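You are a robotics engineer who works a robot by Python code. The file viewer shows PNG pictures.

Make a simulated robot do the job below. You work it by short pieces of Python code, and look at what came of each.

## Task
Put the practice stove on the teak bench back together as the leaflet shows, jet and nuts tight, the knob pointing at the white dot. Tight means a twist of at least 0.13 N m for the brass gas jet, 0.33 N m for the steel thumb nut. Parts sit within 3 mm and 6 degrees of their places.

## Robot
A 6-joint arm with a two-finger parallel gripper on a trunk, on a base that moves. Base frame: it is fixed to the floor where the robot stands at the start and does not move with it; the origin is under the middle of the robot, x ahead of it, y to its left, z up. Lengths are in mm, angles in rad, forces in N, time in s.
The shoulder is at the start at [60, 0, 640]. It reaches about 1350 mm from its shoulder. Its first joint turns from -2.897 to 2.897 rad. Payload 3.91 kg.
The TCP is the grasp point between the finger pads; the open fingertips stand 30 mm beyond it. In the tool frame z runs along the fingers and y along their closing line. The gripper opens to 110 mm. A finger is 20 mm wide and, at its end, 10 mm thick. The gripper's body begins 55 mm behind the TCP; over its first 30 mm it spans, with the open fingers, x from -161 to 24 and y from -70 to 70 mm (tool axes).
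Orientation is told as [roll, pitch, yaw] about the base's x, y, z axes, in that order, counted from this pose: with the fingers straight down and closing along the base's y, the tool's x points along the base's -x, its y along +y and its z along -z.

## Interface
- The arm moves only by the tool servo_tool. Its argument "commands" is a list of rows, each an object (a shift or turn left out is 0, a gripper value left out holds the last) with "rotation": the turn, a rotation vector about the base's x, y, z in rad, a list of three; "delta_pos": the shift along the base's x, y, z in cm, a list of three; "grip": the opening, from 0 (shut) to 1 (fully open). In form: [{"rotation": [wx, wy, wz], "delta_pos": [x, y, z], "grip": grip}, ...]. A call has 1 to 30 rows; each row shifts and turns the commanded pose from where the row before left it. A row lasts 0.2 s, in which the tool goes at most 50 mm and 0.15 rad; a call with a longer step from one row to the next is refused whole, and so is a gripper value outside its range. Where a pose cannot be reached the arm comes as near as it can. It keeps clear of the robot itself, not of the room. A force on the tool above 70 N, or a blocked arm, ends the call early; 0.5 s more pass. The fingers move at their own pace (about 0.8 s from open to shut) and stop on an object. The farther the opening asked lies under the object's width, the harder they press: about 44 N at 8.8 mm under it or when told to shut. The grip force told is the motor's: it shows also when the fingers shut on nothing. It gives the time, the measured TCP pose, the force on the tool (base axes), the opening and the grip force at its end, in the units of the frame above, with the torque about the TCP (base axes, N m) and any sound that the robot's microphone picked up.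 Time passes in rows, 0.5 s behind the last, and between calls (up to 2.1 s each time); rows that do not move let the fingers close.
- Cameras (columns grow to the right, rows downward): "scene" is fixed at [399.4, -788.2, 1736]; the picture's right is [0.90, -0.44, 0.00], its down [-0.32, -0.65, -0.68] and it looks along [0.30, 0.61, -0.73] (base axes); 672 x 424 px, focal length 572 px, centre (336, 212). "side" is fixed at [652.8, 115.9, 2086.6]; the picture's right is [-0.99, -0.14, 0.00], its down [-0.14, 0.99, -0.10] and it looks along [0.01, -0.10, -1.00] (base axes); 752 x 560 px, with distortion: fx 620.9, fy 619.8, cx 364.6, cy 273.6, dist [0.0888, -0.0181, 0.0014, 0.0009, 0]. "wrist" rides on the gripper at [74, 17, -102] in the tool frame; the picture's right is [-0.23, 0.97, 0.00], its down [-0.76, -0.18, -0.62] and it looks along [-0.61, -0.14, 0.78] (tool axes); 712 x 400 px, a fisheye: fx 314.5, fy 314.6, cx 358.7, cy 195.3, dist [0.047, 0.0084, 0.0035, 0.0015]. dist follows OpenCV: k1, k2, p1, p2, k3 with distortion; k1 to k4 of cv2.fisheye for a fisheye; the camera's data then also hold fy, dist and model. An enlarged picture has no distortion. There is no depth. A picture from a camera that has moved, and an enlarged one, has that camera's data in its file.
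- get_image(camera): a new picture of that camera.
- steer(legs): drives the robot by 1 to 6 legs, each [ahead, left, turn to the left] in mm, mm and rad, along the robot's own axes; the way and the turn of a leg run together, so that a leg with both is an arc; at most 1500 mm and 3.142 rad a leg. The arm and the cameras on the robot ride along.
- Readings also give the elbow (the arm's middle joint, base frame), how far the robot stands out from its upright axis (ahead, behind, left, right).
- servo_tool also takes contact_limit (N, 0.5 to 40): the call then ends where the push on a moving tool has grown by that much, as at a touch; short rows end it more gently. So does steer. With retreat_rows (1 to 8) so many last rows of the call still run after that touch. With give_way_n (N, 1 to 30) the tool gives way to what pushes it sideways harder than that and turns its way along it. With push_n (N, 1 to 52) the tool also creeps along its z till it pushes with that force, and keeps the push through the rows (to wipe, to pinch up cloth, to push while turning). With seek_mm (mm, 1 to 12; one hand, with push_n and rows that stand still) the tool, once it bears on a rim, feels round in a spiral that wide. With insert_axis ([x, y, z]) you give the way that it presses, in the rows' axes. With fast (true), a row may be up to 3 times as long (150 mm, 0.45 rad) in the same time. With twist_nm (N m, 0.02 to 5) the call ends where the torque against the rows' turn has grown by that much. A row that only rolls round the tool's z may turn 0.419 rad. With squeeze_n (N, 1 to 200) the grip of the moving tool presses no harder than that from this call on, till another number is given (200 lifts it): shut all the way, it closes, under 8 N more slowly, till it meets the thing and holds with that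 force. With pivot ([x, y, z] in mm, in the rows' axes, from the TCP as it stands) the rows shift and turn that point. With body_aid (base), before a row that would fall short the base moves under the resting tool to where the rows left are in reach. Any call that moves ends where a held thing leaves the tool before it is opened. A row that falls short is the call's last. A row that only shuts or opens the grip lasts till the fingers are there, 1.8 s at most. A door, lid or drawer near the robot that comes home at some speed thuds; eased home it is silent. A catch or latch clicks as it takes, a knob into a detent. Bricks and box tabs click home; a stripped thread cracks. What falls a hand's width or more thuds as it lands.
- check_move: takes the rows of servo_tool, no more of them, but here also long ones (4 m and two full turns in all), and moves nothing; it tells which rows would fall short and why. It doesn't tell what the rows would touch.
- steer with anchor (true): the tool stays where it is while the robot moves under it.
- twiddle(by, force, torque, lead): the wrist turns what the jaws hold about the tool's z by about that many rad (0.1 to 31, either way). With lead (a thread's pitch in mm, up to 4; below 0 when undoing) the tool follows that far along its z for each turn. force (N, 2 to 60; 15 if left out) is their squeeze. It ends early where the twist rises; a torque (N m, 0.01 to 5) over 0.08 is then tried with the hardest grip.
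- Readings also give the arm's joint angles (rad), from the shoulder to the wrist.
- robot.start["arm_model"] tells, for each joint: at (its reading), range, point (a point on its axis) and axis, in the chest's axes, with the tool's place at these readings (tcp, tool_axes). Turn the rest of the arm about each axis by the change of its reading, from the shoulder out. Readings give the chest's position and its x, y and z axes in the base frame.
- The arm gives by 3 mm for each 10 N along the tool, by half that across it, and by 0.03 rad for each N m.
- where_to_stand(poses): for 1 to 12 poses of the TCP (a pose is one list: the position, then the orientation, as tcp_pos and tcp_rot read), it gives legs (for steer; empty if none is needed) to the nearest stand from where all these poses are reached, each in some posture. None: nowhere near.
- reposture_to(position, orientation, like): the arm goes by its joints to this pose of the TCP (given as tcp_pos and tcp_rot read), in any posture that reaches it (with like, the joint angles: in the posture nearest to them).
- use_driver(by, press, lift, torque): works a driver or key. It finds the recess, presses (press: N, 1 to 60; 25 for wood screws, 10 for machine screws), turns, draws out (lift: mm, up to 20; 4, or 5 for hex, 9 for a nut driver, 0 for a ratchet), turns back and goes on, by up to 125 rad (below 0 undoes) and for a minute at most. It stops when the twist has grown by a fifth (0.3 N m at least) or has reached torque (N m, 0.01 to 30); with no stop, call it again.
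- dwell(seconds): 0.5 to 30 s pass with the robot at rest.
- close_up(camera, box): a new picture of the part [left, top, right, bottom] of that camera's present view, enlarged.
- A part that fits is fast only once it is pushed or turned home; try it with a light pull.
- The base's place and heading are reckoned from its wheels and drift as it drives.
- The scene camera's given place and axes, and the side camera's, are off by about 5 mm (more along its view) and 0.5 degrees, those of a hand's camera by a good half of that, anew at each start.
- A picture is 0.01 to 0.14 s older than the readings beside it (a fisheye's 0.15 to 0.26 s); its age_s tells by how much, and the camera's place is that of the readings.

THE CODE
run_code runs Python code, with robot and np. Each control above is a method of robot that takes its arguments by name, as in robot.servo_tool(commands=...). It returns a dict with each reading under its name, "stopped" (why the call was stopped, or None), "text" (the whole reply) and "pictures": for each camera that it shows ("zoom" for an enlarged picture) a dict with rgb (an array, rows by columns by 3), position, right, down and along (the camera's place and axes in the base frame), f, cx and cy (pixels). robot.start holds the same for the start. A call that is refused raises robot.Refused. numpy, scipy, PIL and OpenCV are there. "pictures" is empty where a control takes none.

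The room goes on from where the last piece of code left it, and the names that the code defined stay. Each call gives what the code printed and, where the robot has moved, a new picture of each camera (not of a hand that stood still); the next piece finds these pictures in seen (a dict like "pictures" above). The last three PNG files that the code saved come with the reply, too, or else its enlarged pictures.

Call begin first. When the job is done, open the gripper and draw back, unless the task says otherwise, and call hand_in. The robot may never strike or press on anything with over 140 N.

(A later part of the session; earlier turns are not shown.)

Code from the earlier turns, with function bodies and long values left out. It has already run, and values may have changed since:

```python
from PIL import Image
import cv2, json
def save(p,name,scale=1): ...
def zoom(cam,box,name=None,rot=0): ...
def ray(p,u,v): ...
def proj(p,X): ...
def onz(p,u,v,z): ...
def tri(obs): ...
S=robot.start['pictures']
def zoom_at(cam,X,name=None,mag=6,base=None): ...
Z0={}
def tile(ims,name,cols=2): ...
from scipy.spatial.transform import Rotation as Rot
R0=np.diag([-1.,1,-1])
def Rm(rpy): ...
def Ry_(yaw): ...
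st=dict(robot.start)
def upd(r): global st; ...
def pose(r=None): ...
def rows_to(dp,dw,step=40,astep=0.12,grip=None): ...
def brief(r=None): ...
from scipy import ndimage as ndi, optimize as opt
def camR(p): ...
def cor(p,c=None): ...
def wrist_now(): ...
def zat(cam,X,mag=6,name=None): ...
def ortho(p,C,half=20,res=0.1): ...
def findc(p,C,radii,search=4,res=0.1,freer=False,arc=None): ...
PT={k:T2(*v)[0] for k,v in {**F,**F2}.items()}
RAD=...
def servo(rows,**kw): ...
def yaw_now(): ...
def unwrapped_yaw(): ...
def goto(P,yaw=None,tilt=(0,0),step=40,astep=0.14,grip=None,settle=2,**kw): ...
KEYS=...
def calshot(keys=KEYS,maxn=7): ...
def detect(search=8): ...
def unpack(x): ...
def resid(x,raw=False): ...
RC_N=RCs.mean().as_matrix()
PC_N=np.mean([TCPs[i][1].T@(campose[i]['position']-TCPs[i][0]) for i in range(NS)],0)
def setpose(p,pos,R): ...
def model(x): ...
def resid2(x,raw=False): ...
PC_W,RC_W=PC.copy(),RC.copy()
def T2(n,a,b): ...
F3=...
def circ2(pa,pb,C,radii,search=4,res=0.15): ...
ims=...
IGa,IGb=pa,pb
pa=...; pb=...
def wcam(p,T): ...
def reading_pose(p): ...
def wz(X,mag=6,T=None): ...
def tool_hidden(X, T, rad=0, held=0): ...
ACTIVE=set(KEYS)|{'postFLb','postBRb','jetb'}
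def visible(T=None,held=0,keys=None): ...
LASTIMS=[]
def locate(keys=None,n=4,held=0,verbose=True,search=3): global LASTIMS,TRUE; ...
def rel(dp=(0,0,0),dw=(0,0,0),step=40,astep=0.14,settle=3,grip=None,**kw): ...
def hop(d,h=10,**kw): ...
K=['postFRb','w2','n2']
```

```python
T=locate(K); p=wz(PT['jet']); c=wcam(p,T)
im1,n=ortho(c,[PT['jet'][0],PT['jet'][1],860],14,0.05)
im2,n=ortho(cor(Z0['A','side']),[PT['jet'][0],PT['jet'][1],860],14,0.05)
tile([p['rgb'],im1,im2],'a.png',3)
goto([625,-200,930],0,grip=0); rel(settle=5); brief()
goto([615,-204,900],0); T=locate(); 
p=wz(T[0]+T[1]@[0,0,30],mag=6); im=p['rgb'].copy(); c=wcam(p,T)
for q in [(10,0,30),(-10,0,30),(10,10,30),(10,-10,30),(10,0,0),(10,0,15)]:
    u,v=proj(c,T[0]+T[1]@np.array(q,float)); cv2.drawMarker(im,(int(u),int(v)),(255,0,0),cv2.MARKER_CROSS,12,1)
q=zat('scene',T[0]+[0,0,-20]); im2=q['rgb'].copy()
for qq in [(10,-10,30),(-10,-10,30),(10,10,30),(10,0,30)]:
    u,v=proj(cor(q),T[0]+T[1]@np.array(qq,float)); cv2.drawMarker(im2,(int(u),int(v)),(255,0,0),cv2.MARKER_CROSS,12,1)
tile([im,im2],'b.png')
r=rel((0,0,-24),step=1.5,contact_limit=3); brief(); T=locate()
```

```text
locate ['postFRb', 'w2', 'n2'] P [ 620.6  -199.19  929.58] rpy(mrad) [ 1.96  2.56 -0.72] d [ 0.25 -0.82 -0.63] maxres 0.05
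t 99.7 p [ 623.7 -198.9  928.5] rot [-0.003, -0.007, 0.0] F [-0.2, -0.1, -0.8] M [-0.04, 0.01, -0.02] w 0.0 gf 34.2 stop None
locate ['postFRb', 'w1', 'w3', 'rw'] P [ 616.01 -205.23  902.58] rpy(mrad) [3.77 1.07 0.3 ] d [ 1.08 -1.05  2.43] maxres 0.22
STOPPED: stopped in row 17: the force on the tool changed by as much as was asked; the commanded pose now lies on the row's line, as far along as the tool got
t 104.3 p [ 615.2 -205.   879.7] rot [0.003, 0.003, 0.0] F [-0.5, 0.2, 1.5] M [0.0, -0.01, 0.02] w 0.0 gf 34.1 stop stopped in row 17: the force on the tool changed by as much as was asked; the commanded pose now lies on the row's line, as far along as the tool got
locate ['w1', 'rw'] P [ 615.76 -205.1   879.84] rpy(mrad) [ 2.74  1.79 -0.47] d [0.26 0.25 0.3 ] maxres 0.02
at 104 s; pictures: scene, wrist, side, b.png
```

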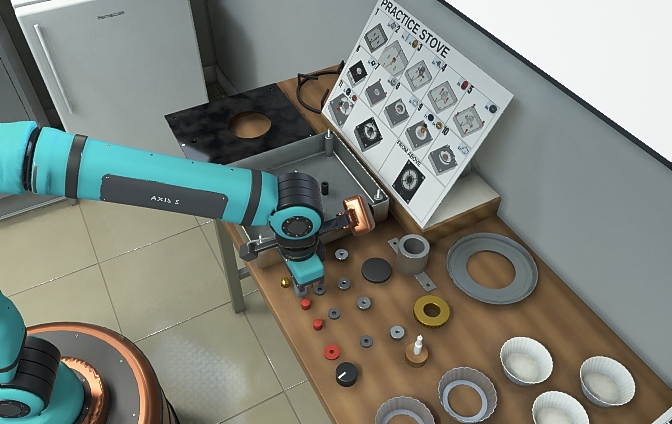

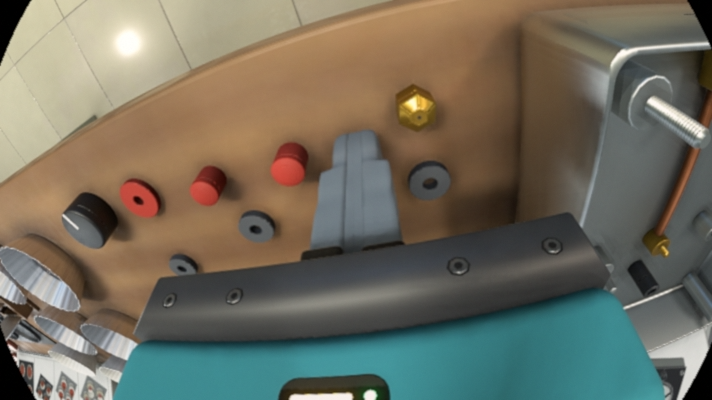

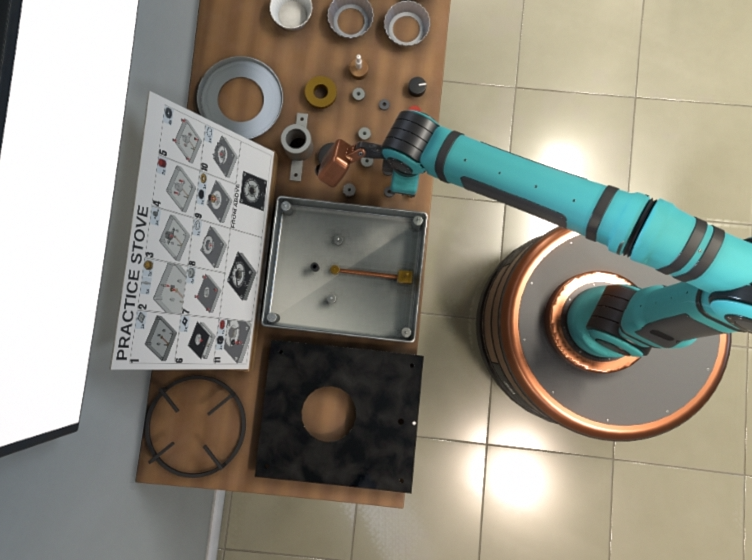

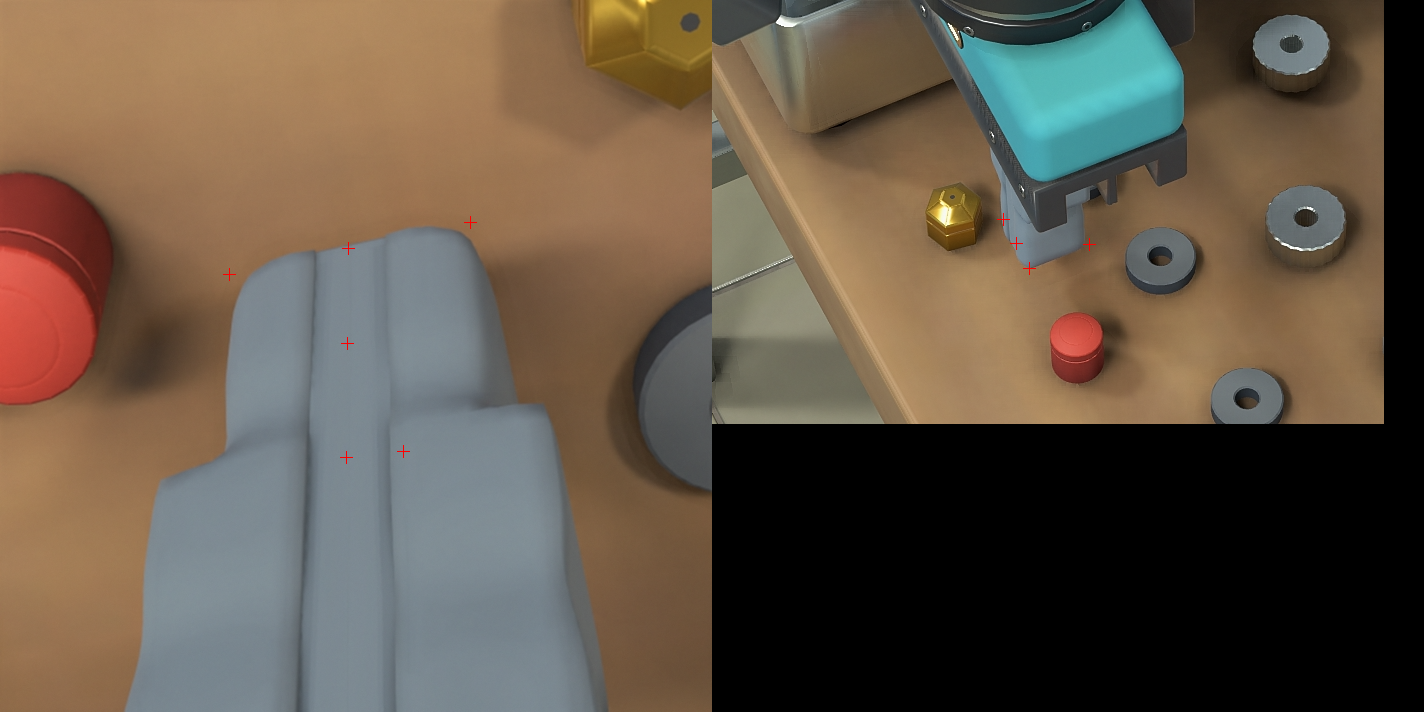

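View /workdir/runs/start0/a.png

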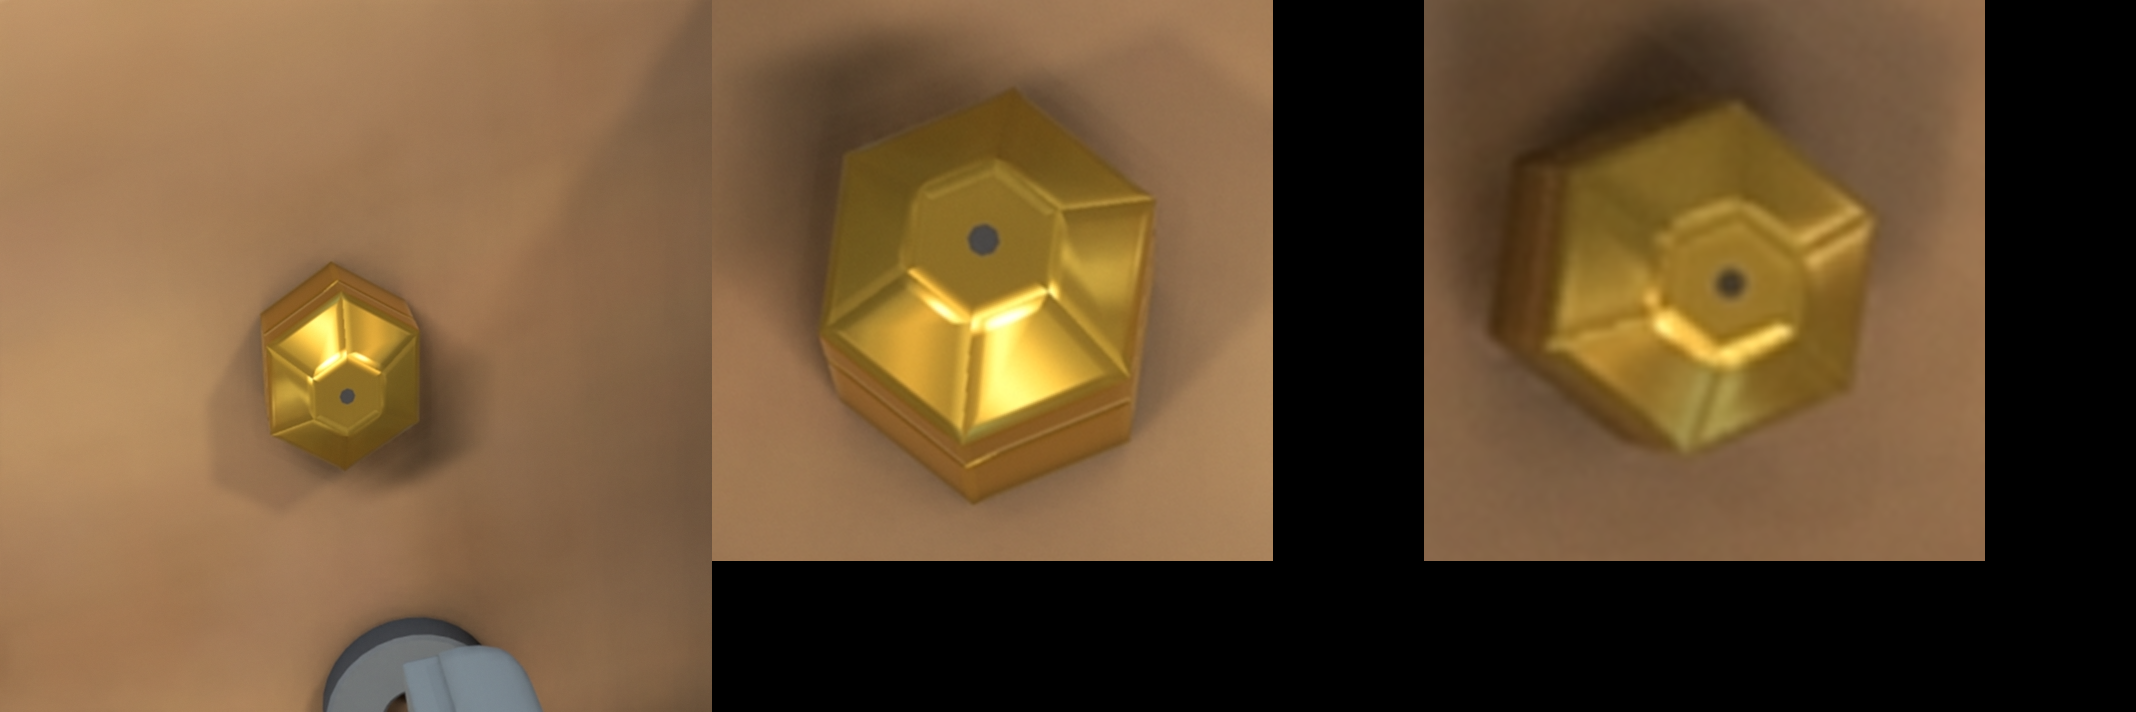

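```python
TABLE=849.6
def dwell(s=0.6): return upd(robot.dwell(seconds=s))
_locate=locate
def locate(*a,**k):
    dwell(0.6); return _locate(*a,**k)
def g_(mm): return float(np.clip(mm/110,0,1))
def align(P,yaw=None,pt=(0,0,30),tol=0.35,tries=5,held=0,keys=None,ztol=1.0,h=6,n=4,verbose=False,Rt=None):
    """bring tool point pt to P (world), tool vertical"""
    pt=np.array(pt,float);P=np.array(P,float)
    for i in range(tries):
        T=locate(keys,n=n,held=held,verbose=verbose); X=T[0]+T[1]@pt; e=P-X
        y=Rot.from_matrix(T[1]@R0.T).as_euler('xyz')[2] if yaw is None else yaw
        dw=Rot.from_matrix((Ry_(y) if Rt is None else Rt)@T[1].T).as_rotvec()
        print('  align err',e,'rot',dw*1000)
        if np.hypot(e[0],e[1])<tol and abs(e[2])<ztol and np.abs(dw).max()<0.006: return T
        if i==tries-1: break
        if np.abs(dw).max()<0.003: dw=np.zeros(3)
        d=e-np.cross(dw,T[1]@pt)
        if np.linalg.norm(d)<2.5: d=d*0.8
        if h>0:
            rows=rows_to(np.array([d[0],d[1],h]),dw)+[{}]+rows_to(np.array([0,0,-h+d[2]]),np.zeros(3),step=3.1)+[{},{}]
            servo(rows)
        else: rel(d,dw)
    print('  align: not within tolerance'); return T
def look(X,name='a.png',mag=6,cams=('wrist','scene')):
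    ps=[wz(X,mag) if c=='wrist' else zat(c,X,mag) for c in cams]; tile([p['rgb'] for p in ps],name,len(ps)); return ps
PT['jet'][:2]=[596.9,-175.7]
rel((0,0,60)); YJ=np.radians(-68.4)
goto([600,-178,945],YJ,grip=g_(30))
goto([596.9,-175.7,905],YJ)
T=align([596.9,-175.7,873],YJ,verbose=True)
rel((0,0,TABLE+2-873),step=4,contact_limit=4); brief()
T=locate(); look([596.9,-175.7,858]);
```

```text
locate ['n1'] P [ 596.19 -175.19  906.03] rpy(mrad) [    2.53    -3.81 -1190.91] d [-0.85 -0.16 -0.45] maxres 0.01
  align err [ 0.59 -0.43 -3.03] rot [ 2.61  3.76 -2.9 ]
locate ['n1'] P [ 596.88 -175.84  902.28] rpy(mrad) [    1.2     -3.89 -1199.83] d [-1.35 -0.3  -0.43] maxres 0.01
  align err [-0.06  0.24  0.71] rot [3.18 2.54 6.03]
locate ['n1'] P [ 596.61 -176.16  903.57] rpy(mrad) [   -5.16     3.1  -1189.57] d [-0.54 -0.1  -0.38] maxres 0.01
  align err [ 0.47  0.43 -0.58] rot [-0.97 -5.94 -4.25]
locate ['n1'] P [ 597.69 -176.11  902.23] rpy(mrad) [    6.07     3.65 -1198.32] d [-0.42 -0.88 -0.11] maxres 0.01
  align err [-0.92  0.24  0.77] rot [-5.62  4.32  4.52]
locate ['n1'] P [ 596.31 -175.44  903.08] rpy(mrad) [   -1.64    -0.07 -1190.31] d [-0.1   0.55 -0.3 ] maxres 0.01
  align err [ 0.64 -0.24 -0.08] rot [ 0.67 -1.5  -3.49]
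  align: not within tolerance
t 119.3 p [ 596.1 -175.6  880.8] rot [-0.003, 0.001, -1.192] F [-0.2, -0.4, 0.5] M [0.0, -0.01, -0.04] w 30.2 gf 0.1 stop None
Traceback (most recent call last):
  File "code23", line 33, in <module>
    T=locate(); look([596.9,-175.7,858]);
  File "code23", line 5, in locate
    dwell(0.6); return _locate(*a,**k)
                       ~~~~~~~^^^^^^^^
  File "code20", line 46, in locate
    s=opt.least_squares(res,np.zeros(6),loss='soft_l1'); TRUE=TT(s.x); e=np.abs(res(s.x)[:-6]).max()*0.08
                                                              ~~^^^^^
  File "code20", line 40, in TT
    def TT(x): return T0[0]+x[:3],Rot.from_rotvec(x[3:]/1000).as_matrix()@T0[1]
                      ~~^^^
TypeError: 'NoneType' object is not subscriptable
at 120 s; pictures: scene, wrist, side, 366_zoom.png, 369_zoom.png, 372_zoom.png
```

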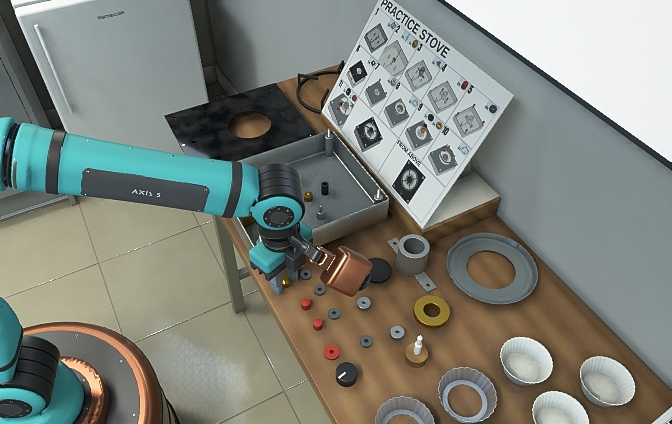

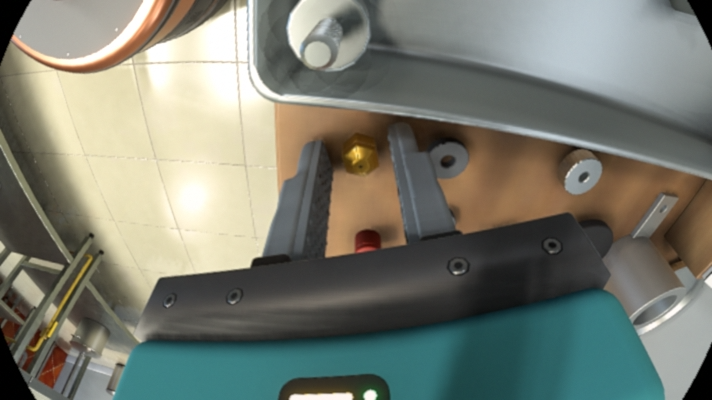

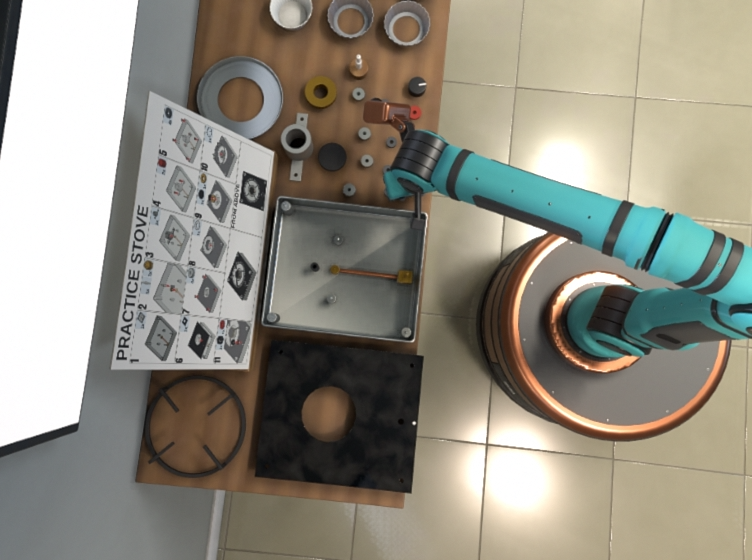

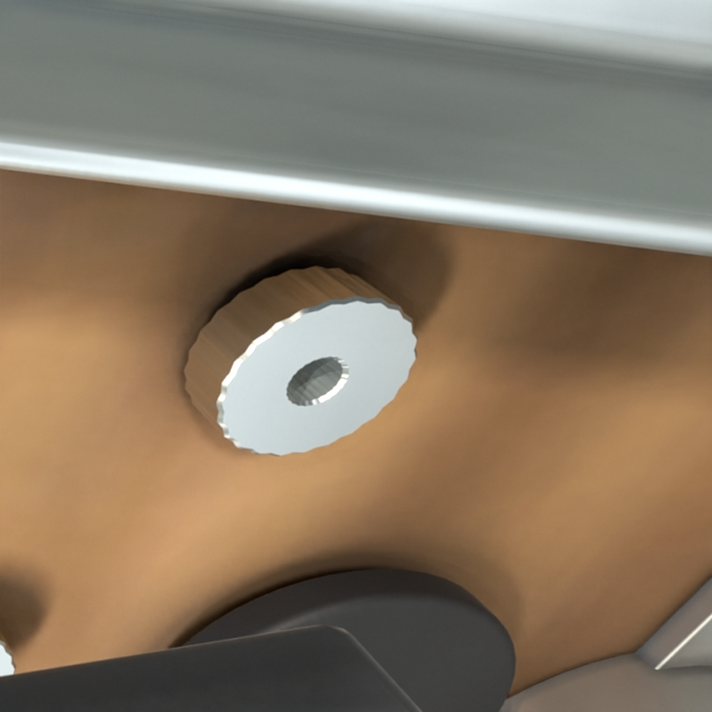

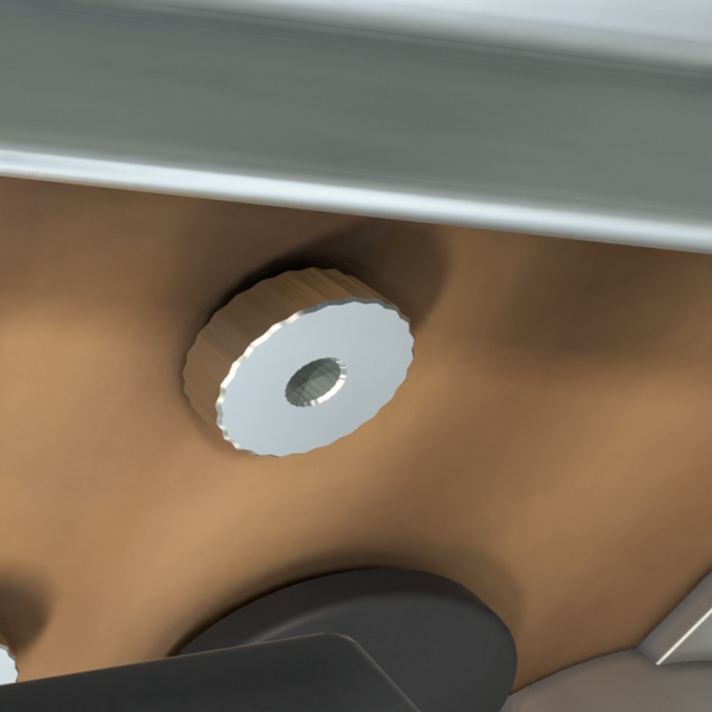

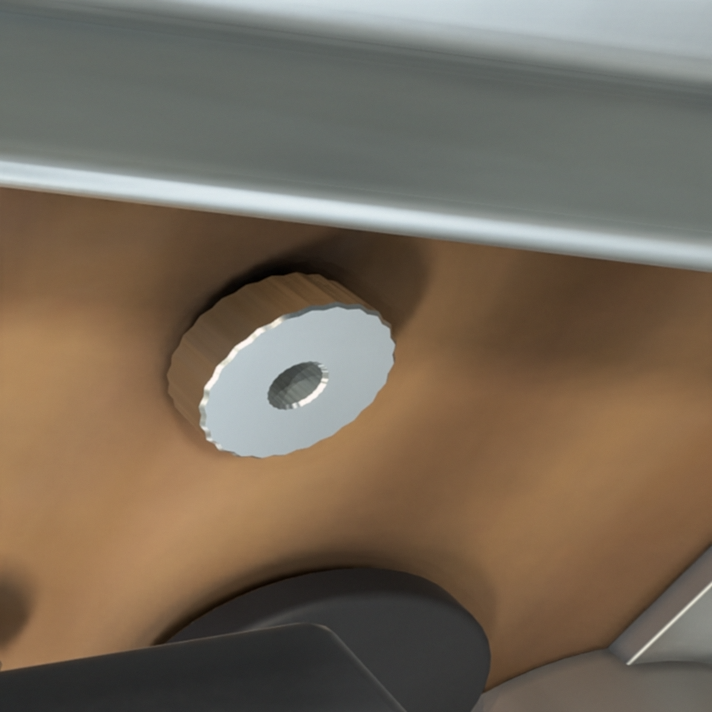

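```python
def locate(keys=None,n=4,held=0,verbose=True,search=3):
    global TRUE
    dwell(0.6); keys=keys or visible(held=held)[:n]
    if not keys:
        p=robot.get_image(camera='wrist')['pictures']['wrist']; TRUE=reading_pose(p); print('locate: readings only',TRUE[0]); return TRUE
    return _locate(keys,n,held,verbose,search)
def align(P,yaw=None,pt=(0,0,30),tol=0.35,tries=5,held=0,keys=None,ztol=1.2,h=6,n=4,verbose=False,Rt=None,rtol=0.009):
    pt=np.array(pt,float);P=np.array(P,float)
    for i in range(tries):
        T=locate(keys,n=n,held=held,verbose=verbose); X=T[0]+T[1]@pt; e=P-X
        y=Rot.from_matrix(T[1]@R0.T).as_euler('xyz')[2] if yaw is None else yaw
        dw=Rot.from_matrix((Ry_(y) if Rt is None else Rt)@T[1].T).as_rotvec()
        print('  align err',e,'rot',dw*1000)
        if np.hypot(e[0],e[1])<tol and abs(e[2])<ztol and np.abs(dw).max()<rtol: return T
        if i==tries-1: break
        dw=np.zeros(3) if np.abs(dw).max()<rtol*0.7 else dw*(0.6 if np.abs(dw).max()<0.015 else 1)
        d=e-np.cross(dw,T[1]@pt)
        if np.linalg.norm(d)<2: d=d*0.7
        if h>0: servo(rows_to(np.array([d[0],d[1],h]),dw)+[{}]+rows_to(np.array([0,0,-h+d[2]]),np.zeros(3),step=3.1)+[{},{}])
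        else: rel(d,dw)
    print('  align: not within tolerance'); return T
TI=(np.zeros(3),R0)   # tool at origin, yaw 0: world x = -tool x, world z = -tool z
def inhand(ztool,radii,guess=(0,0),search=3,mag=6,freer=False,arc=None):
    Cg=R0@np.array([guess[0],guess[1],ztool]); p=wz(Cg,mag,TI); c=wcam(p,TI)
    X,rs,ov,s=findc(c,Cg,radii,search=search,res=0.1 if max(radii)<20 else 0.2,freer=freer,arc=arc)
    return R0.T@X,rs,ov,p
def grip(mm,sq=None,n=3):
    kw={} if sq is None else {'squeeze_n':sq}
    r=servo([{'grip':g_(mm)}]+[{} for _ in range(n)],**kw); return r
X,rs,ov,p=inhand(14.6,[0.8]); print(X)
grip(0,25); brief()
rel((0,0,20),step=5); brief(); dwell()
X,rs,ov,p=inhand(14.6,[0.8]); print(X)
tile([p['rgb'],ov,zat('scene',pose()[0]+[0,0,-25])['rgb']],'a.png',3)
```

```text
[ 0.81  0.99 14.6 ]
t 121.5 p [ 596.5 -175.1  881. ] rot [-0.005, 0.003, -1.192] F [-0.3, 0.3, -0.2] M [0.01, 0.02, 0.03] w 17.1 gf 26.0 stop None
t 123.0 p [ 597.4 -174.5  901.6] rot [-0.003, 0.005, -1.189] F [0.5, 0.0, -0.9] M [-0.02, -0.02, 0.0] w 17.1 gf 26.2 stop None
[ 0.57  0.33 14.6 ]
at 124 s; pictures: scene, wrist, side
```

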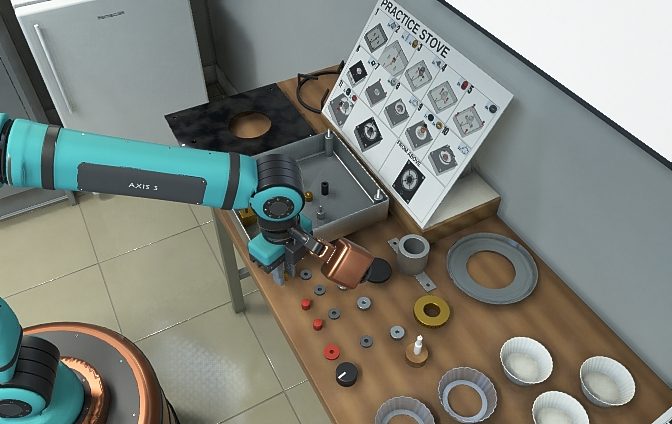

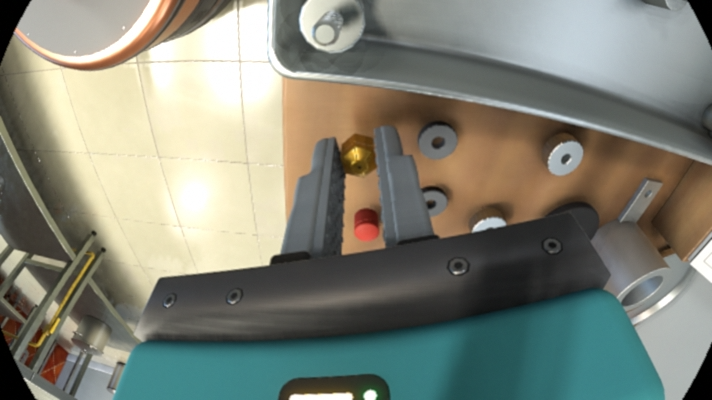

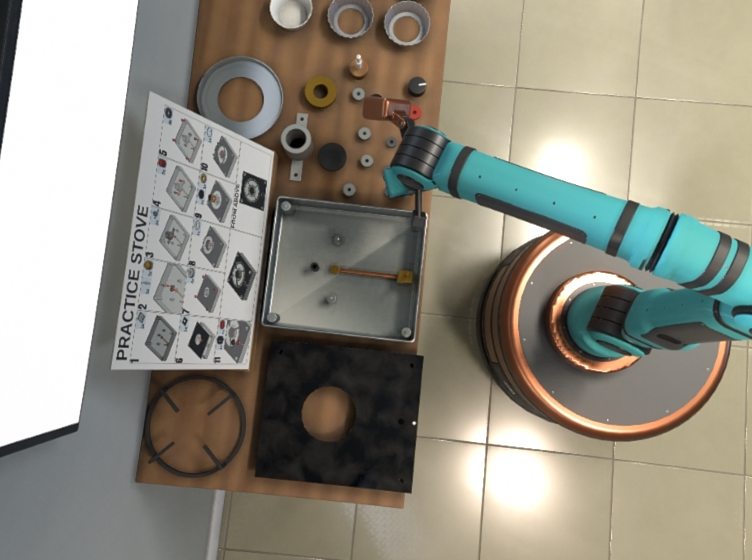

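View /workdir/runs/start0/a.png

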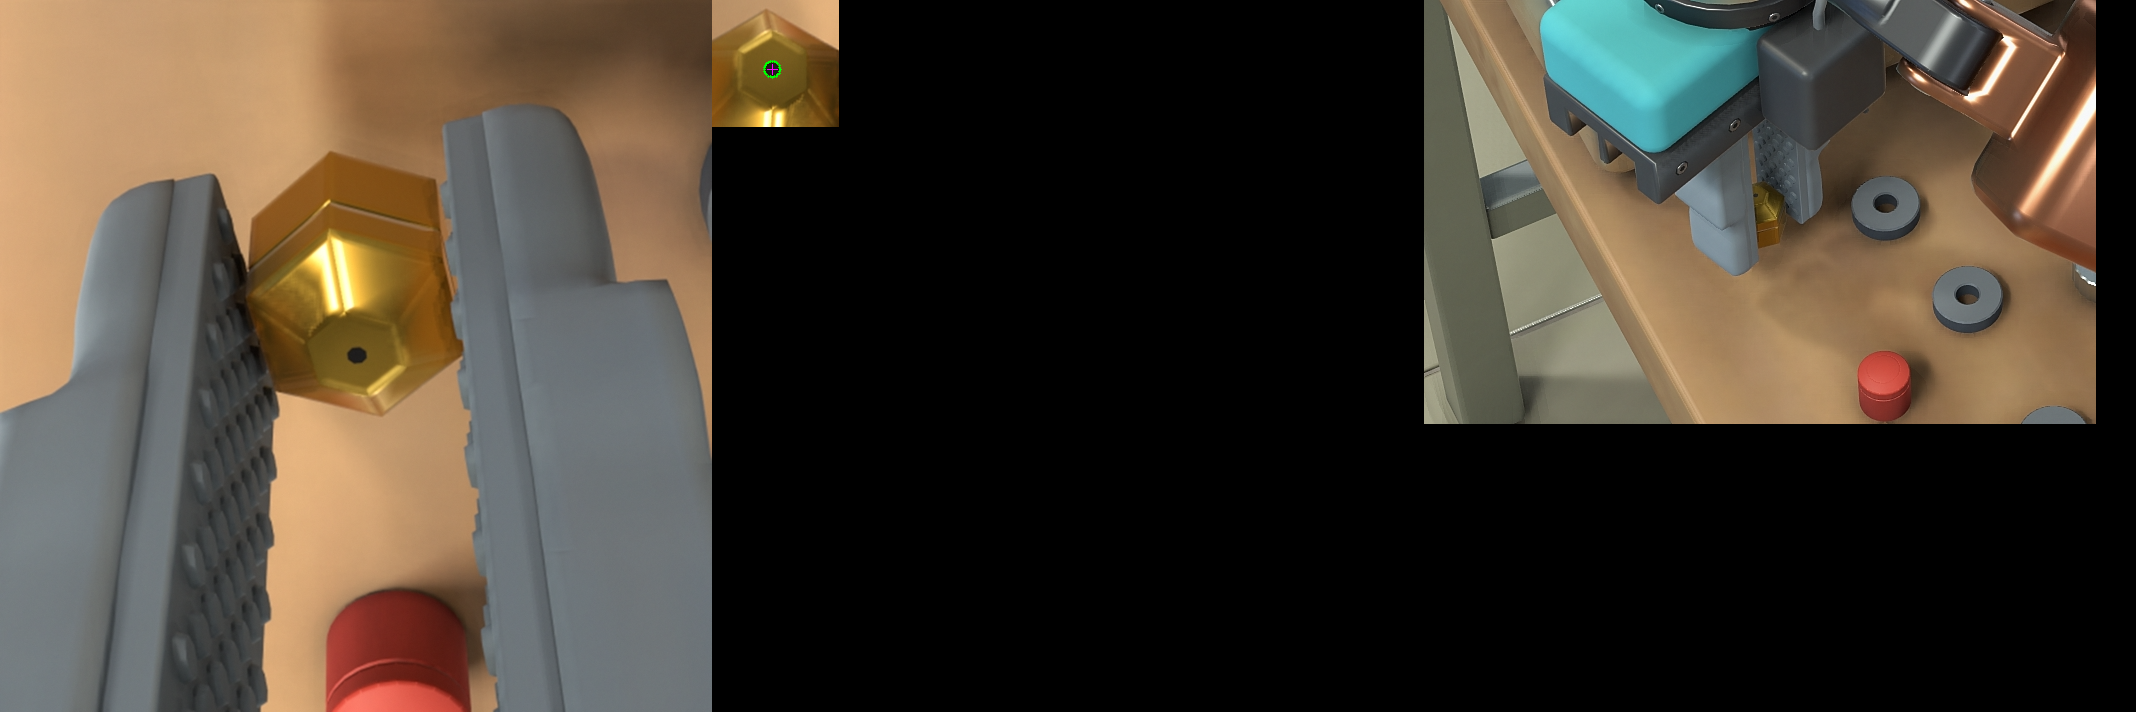

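```python
JH=np.array([0.5,0.2,31.4])
rel((0,0,100)); goto([725.5,0.3,1000],-0.9); goto([725.5,0.3,925],-0.9)
JS=np.array([725.5,0.3,882.7])
print(visible(held=1))
T=align(JS+[0,0,4],-0.9,pt=JH,held=1,verbose=True,tol=0.3)
tile(LASTIMS,'b.png',4); look(JS);
```

```text
['studLb', 'postFRb']
locate ['studLb', 'postFRb'] P [724.96   0.64 925.33] rpy(mrad) [   3.1     1.83 -902.7 ] d [-0.64  0.57  1.17] maxres 0.03
  align err [ 0.65 -0.97 -7.23] rot [-3.36  1.3   2.71]
locate ['studLb'] P [725.88  -1.25 918.45] rpy(mrad) [   3.72    2.47 -902.84] d [-0.22 -0.59 -0.02] maxres 0.01
  align err [-0.27  0.9  -0.35] rot [-4.25  1.38  2.84]
locate ['studLb'] P [725.59  -0.76 918.65] rpy(mrad) [   3.77    2.45 -902.87] d [-0.21 -0.55 -0.02] maxres 0.01
  align err [ 0.01  0.41 -0.55] rot [-4.26  1.43  2.87]
locate ['studLb'] P [725.34  -0.28 917.56] rpy(mrad) [   2.75    0.75 -902.94] d [0.27 0.28 0.04] maxres 0.01
  align err [ 0.26 -0.01  0.54] rot [-2.29  1.69  2.95]
at 135 s; pictures: scene, wrist, side, b.png, a.png
```

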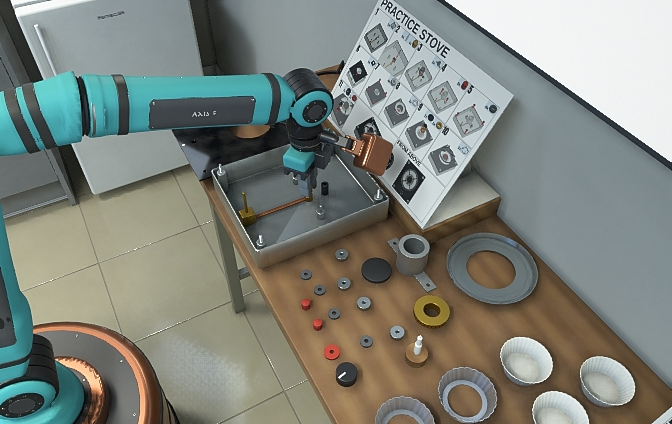

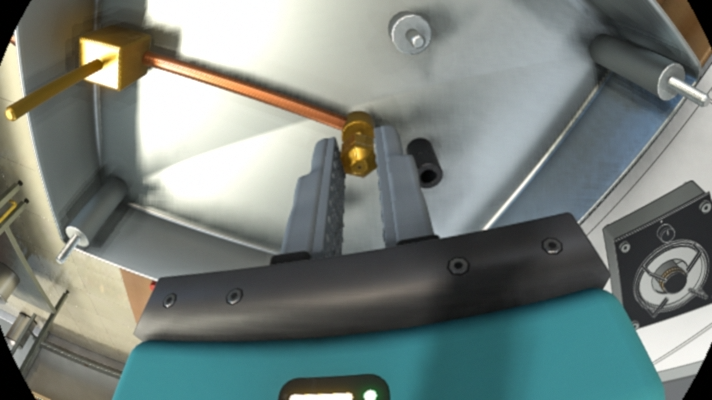

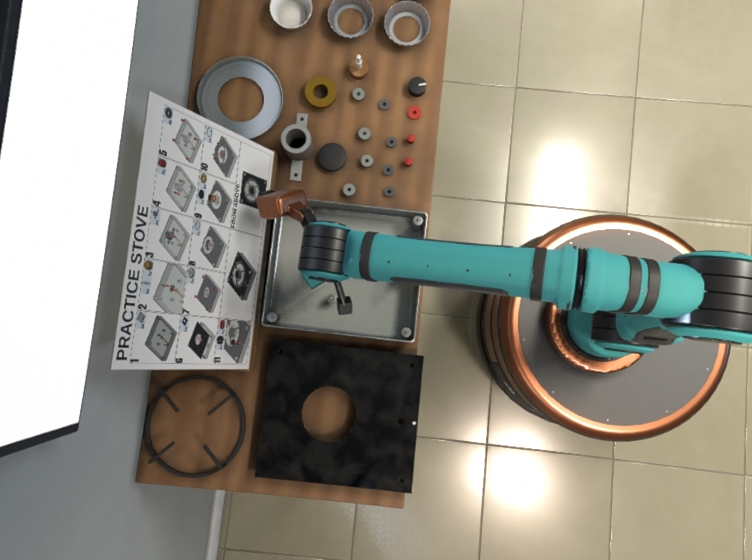

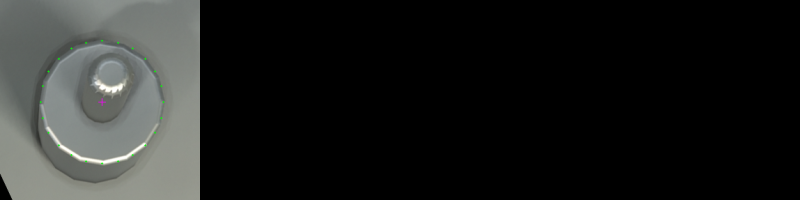

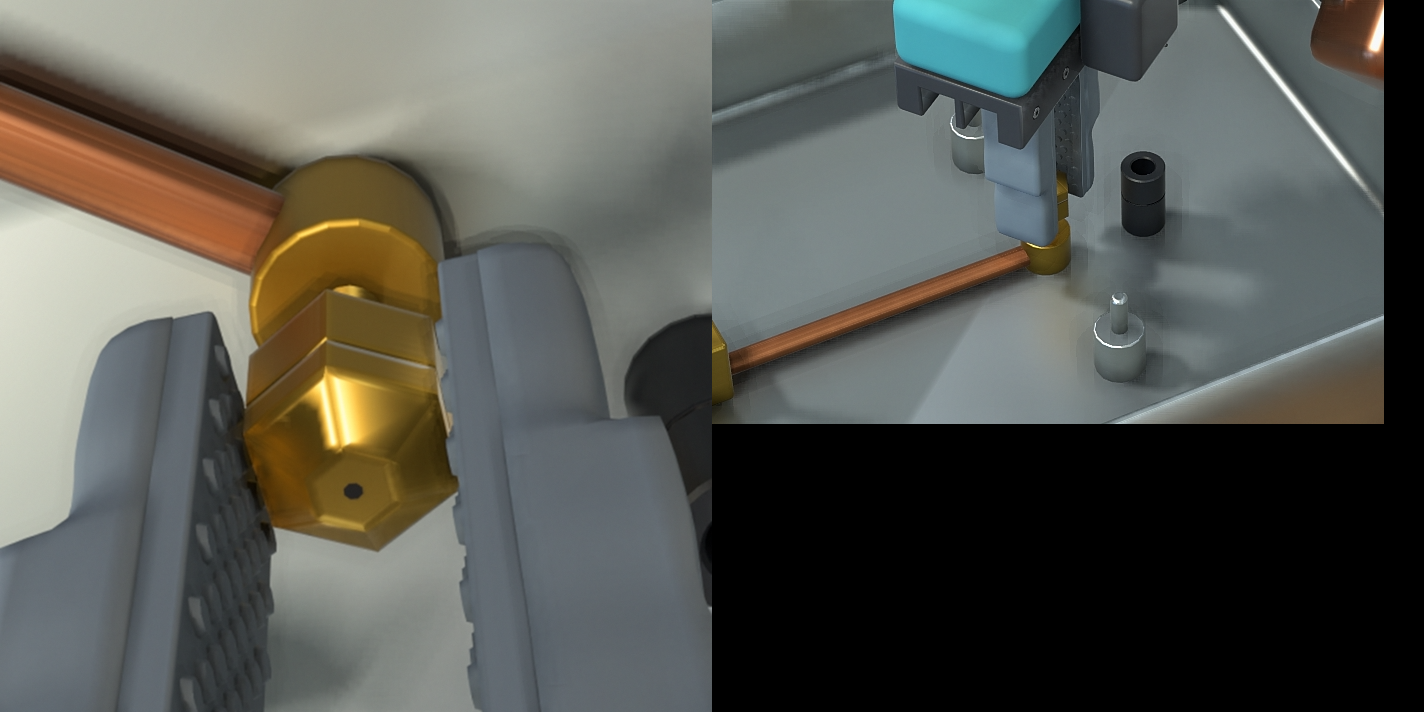

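```python
def extra(r=None):
    r=r or st
    known=('clock','tcp_pos','tcp_rot','force','moment','width','gripper_force','joint angles','elbow','joints allow','robot x','stands out','chest')
    for l in r['text'].split('\n'):
        if not l.startswith(known): print('   >',l)
r=rel((0,0,-12),step=0.8,contact_limit=3); brief(); extra()
T=locate(['studLb','socket'][:1]); print('jet bottom',T[0]+T[1]@JH); brief(); extra()
X,rs,ov,p=inhand(14.6,[0.8]); print(X); look(JS);
```

```text
STOPPED: stopped in row 11: the force on the tool changed by as much as was asked; the commanded pose now lies on the row's line, as far along as the tool got
t 137.9 p [726.5   2.  910.3] rot [0.002, 0.004, -0.903] F [-1.4, -1.0, -3.0] M [-0.02, 0.09, -0.01] w 17.1 gf 26.0 stop stopped in row 11: the force on the tool changed by as much as was asked; the commanded pose now lies on the row's line, as far along as the tool got
   > stopped in row 11: the force on the tool changed by as much as was asked; the commanded pose now lies on the row's line, as far along as the tool got
locate ['studLb'] P [725.33   0.11 910.42] rpy(mrad) [   0.35    4.92 -900.69] d [-0.22 -0.99 -0.01] maxres 0.01
jet bottom [725.09   0.75 879.02]
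t 138.5 p [726.5   2.  910.3] rot [0.0, 0.003, -0.902] F [-2.7, 1.5, -2.5] M [0.01, 0.07, -0.02] w 17.1 gf 26.6 stop None
   > mean force: [-1.2, 0.46, -2.45]
[ 0.91  0.39 14.6 ]
at 139 s; pictures: scene, wrist, side, a.png
```

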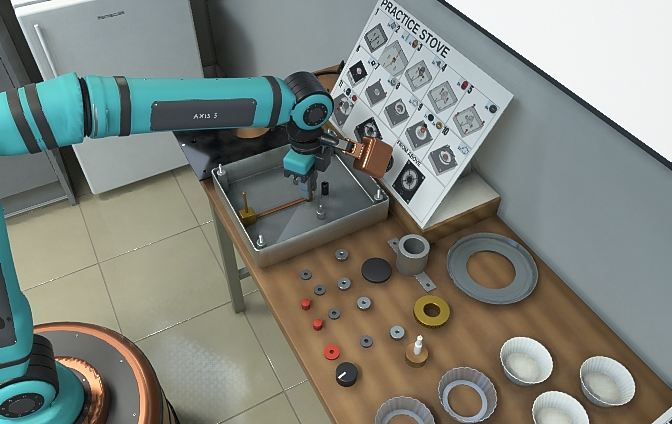

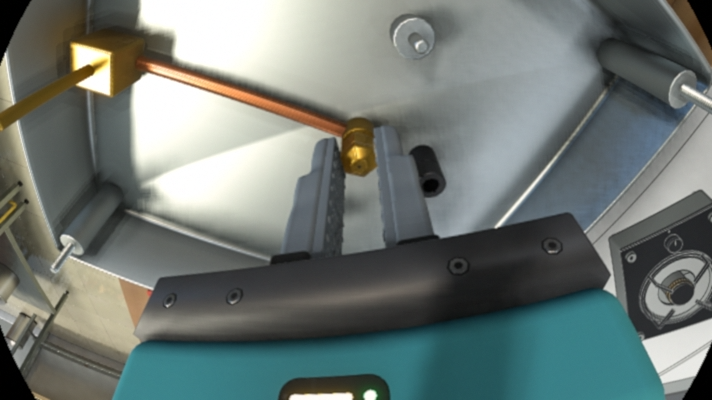

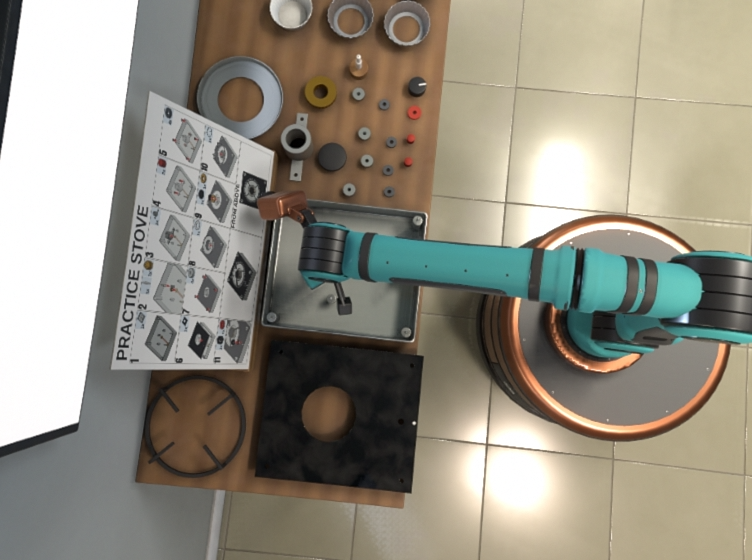

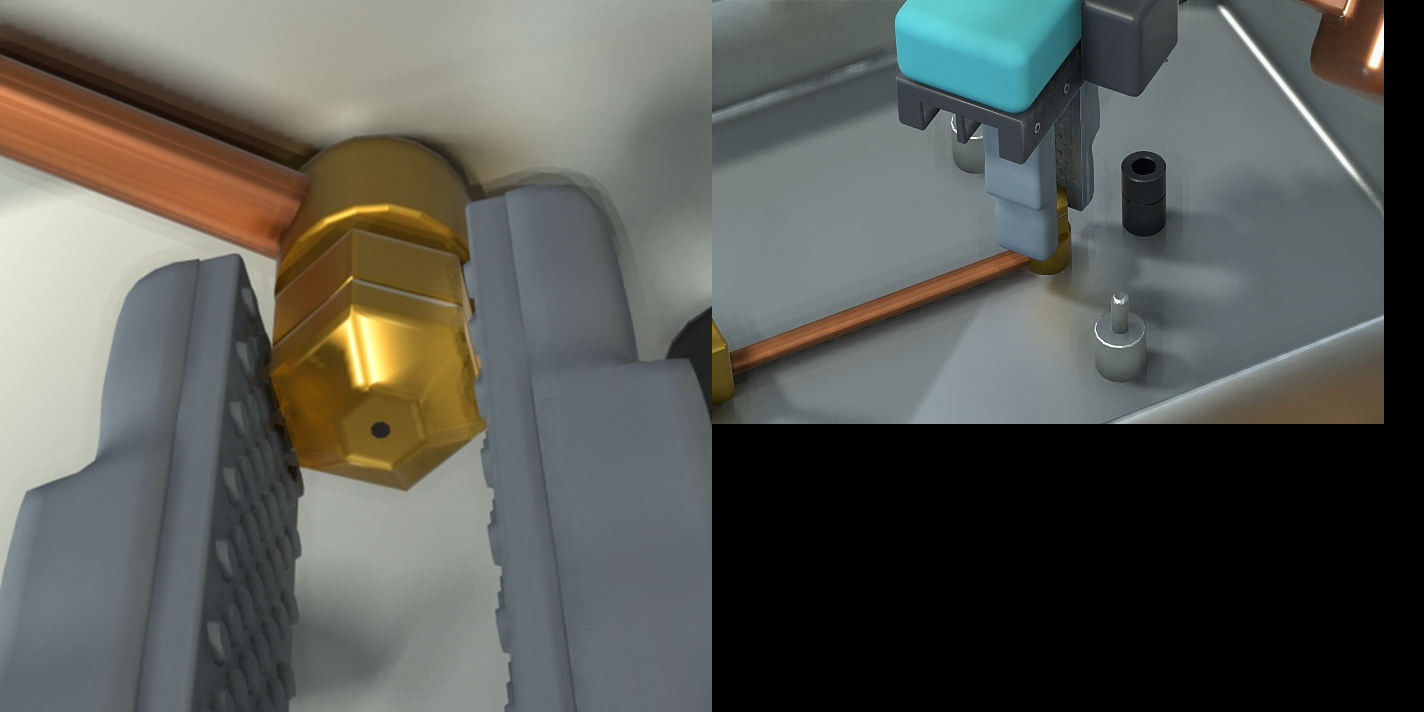

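```python
def turn(ang,lead=1.0,astep=0.2,twist=None,settle=2,**kw):
    # ang>0: clockwise from above (tightening)
    n=int(np.ceil(abs(ang)/astep)); rows=[{'rotation':[0,0,float(-ang/n)],'delta_pos':[0,0,float(-lead*ang/n/2/np.pi/10)]} for _ in range(n)]+[{} for _ in range(settle)]
    if twist: kw['twist_nm']=twist
    return servo(rows,**kw)
for i in range(2):
    turn(1.0,twist=0.1,astep=0.12); brief(); extra()
    if st['stopped']: break
T=locate(); X,rs,ov,p=inhand(14.6,[0.8]); print(X); look(JS);
```

```text
t 140.9 p [726.4   1.9 910.1] rot [-0.002, 0.007, -1.897] F [-4.1, -0.3, -1.2] M [0.04, -0.03, 0.03] w 17.1 gf 26.4 stop None
   > mean force: [-4.91, 0.12, -2.08]
t 143.3 p [726.3   2.  910. ] rot [0.0, 0.002, -2.899] F [-3.6, 3.1, -2.8] M [0.02, 0.0, -0.01] w 17.1 gf 25.9 stop None
   > mean force: [-3.0, 2.99, -2.47]
locate ['socket', 'studLb', 'studRb', 'n1'] P [725.78   0.35 910.8 ] rpy(mrad) [    0.12     2.88 -2889.65] d [-0.09 -1.31  0.58] maxres 1.08
[-0.1   2.46 14.6 ]
at 144 s; pictures: scene, wrist, side, a.png
```

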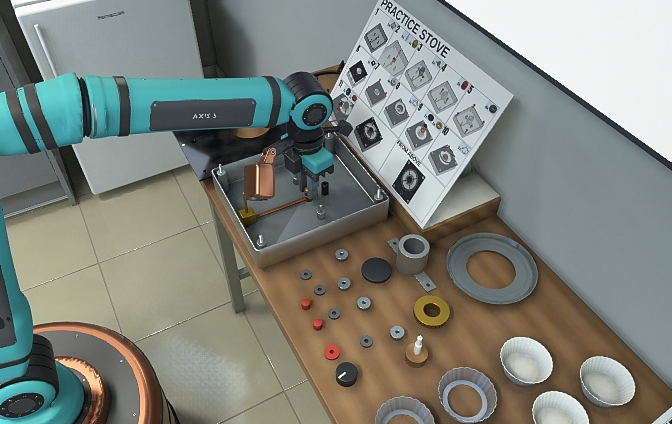

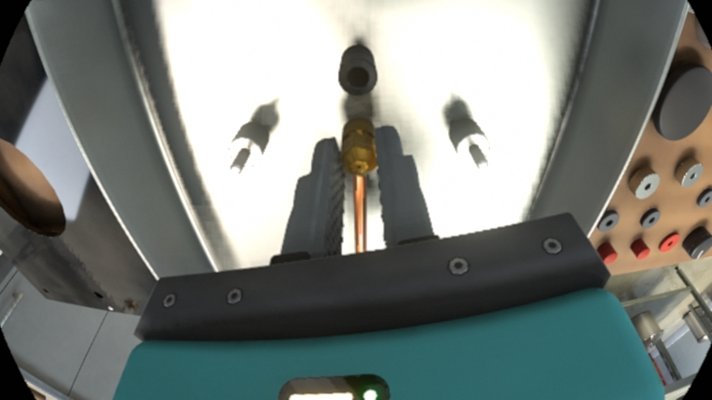

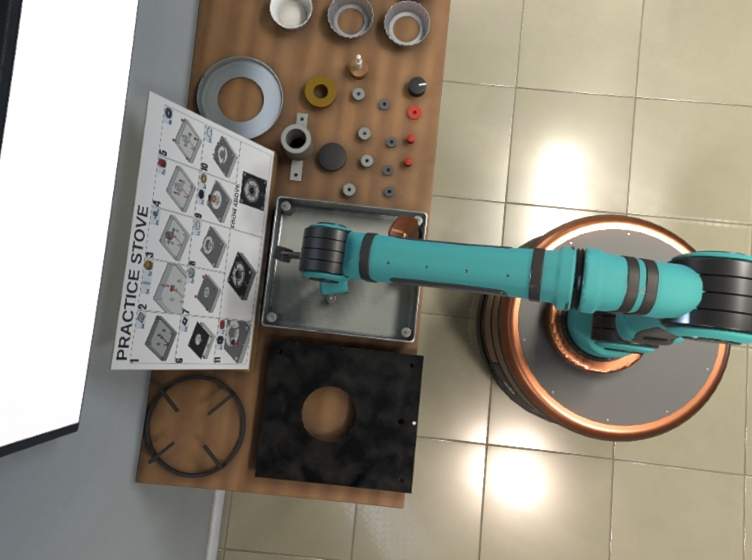

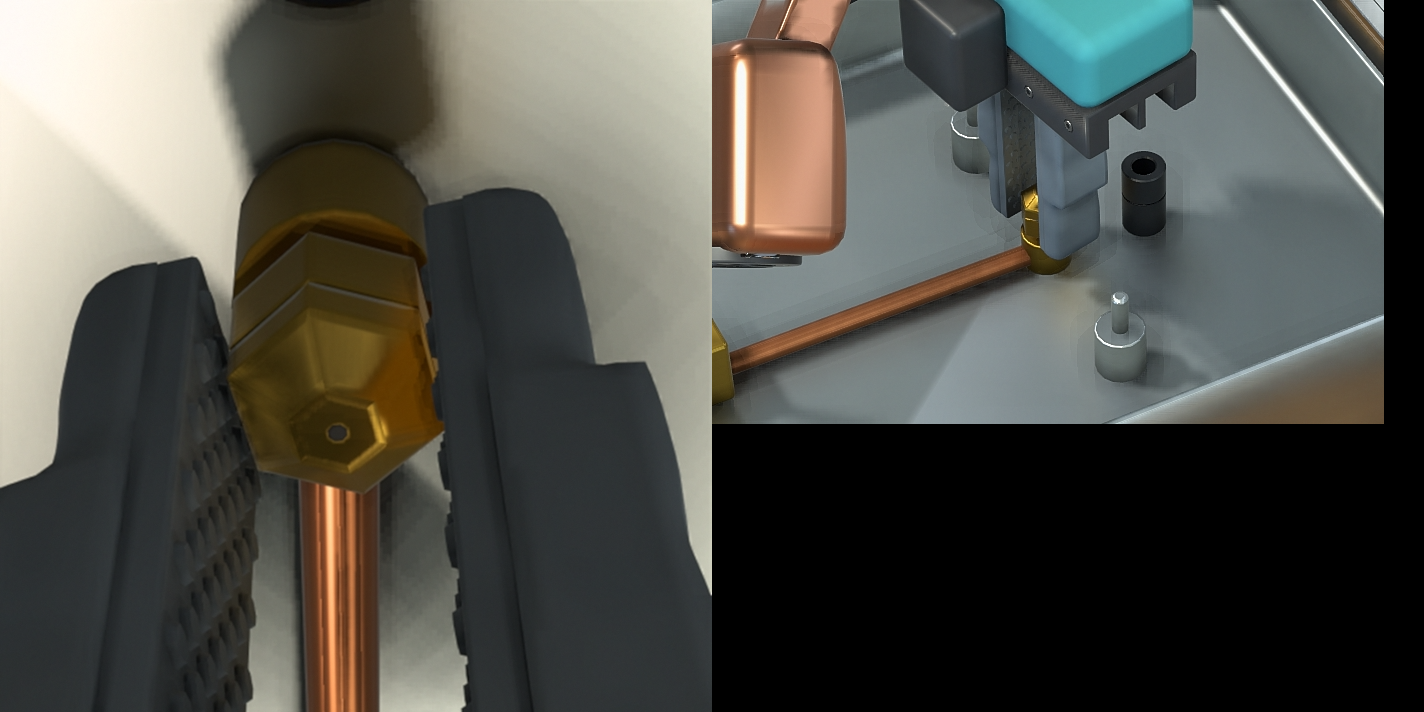

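```python
def regrip(back,open_mm,sq,shift=(0,0,0)):
    n=int(np.ceil(abs(back)/0.4))
    rows=[{'grip':g_(open_mm)},{}]+[{'rotation':[0,0,float(back/n)],'delta_pos':[float(s/10/n) for s in shift]} for _ in range(n)]+[{},{},{}]
    r=servo(rows)
    if r['stopped']: return r
    return servo([{'grip':0.0},{},{}],squeeze_n=sq)
def meanFM(n=6):
    Fs=[];Ms=[]
    for i in range(n):
        r=dwell(0.5); Fs.append(r['force']); Ms.append(r['moment'])
    return np.mean(Fs,0),np.mean(Ms,0)
def short(tag=''):
    print(tag,'z %.1f yaw %.2f'%(st['tcp_pos'][2],unwrapped_yaw()),'F',st['force'],'Mz',st['moment'][2],'w',st['width'],[l for l in st['text'].split('\n') if 'sound' in l or 'hear' in l or 'microphone' in l])
regrip(2.0,26,15,shift=(-0.4,0.3,-0.5)); short('regrip')
tot=2.0
for i in range(5):
    y0=unwrapped_yaw(); turn(2.0,twist=0.08,astep=0.15); tot+=y0-unwrapped_yaw(); short('turn %.1f'%tot)
    if st['stopped']: break
    regrip(2.0,26,15); short('  regrip')
dwell(); look(JS);
```

```text
regrip z 910.6 yaw -0.90 F [-1.1, -2.0, -0.2] Mz 0.01 w 17.5 []
turn 4.0 z 910.3 yaw -2.90 F [-1.7, 2.4, 0.4] Mz 0.01 w 17.4 []
  regrip z 910.3 yaw -0.90 F [-2.8, -0.6, 1.1] Mz -0.03 w 17.2 []
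turn 6.0 z 910.0 yaw -2.90 F [0.6, -2.3, 0.2] Mz 0.02 w 17.2 []
  regrip z 910.8 yaw -0.90 F [2.1, 2.0, 0.2] Mz 0.02 w 17.1 []
turn 8.0 z 910.5 yaw -2.90 F [-3.5, 4.0, 0.7] Mz 0.05 w 17.1 []
  regrip z 911.3 yaw -0.90 F [2.3, 2.2, -0.5] Mz 0.0 w 16.6 []
turn 10.0 z 910.6 yaw -2.90 F [-4.2, 1.3, 0.8] Mz -0.01 w 16.6 []
  regrip z 911.0 yaw -0.90 F [2.8, 1.9, 2.2] Mz -0.04 w 16.8 []
turn 12.0 z 910.6 yaw -2.91 F [-2.6, 2.8, 1.1] Mz 0.04 w 16.8 []
  regrip z 910.7 yaw -0.91 F [0.4, -1.4, -0.1] Mz 0.01 w 16.8 []
at 188 s; pictures: scene, wrist, side, a.png
```

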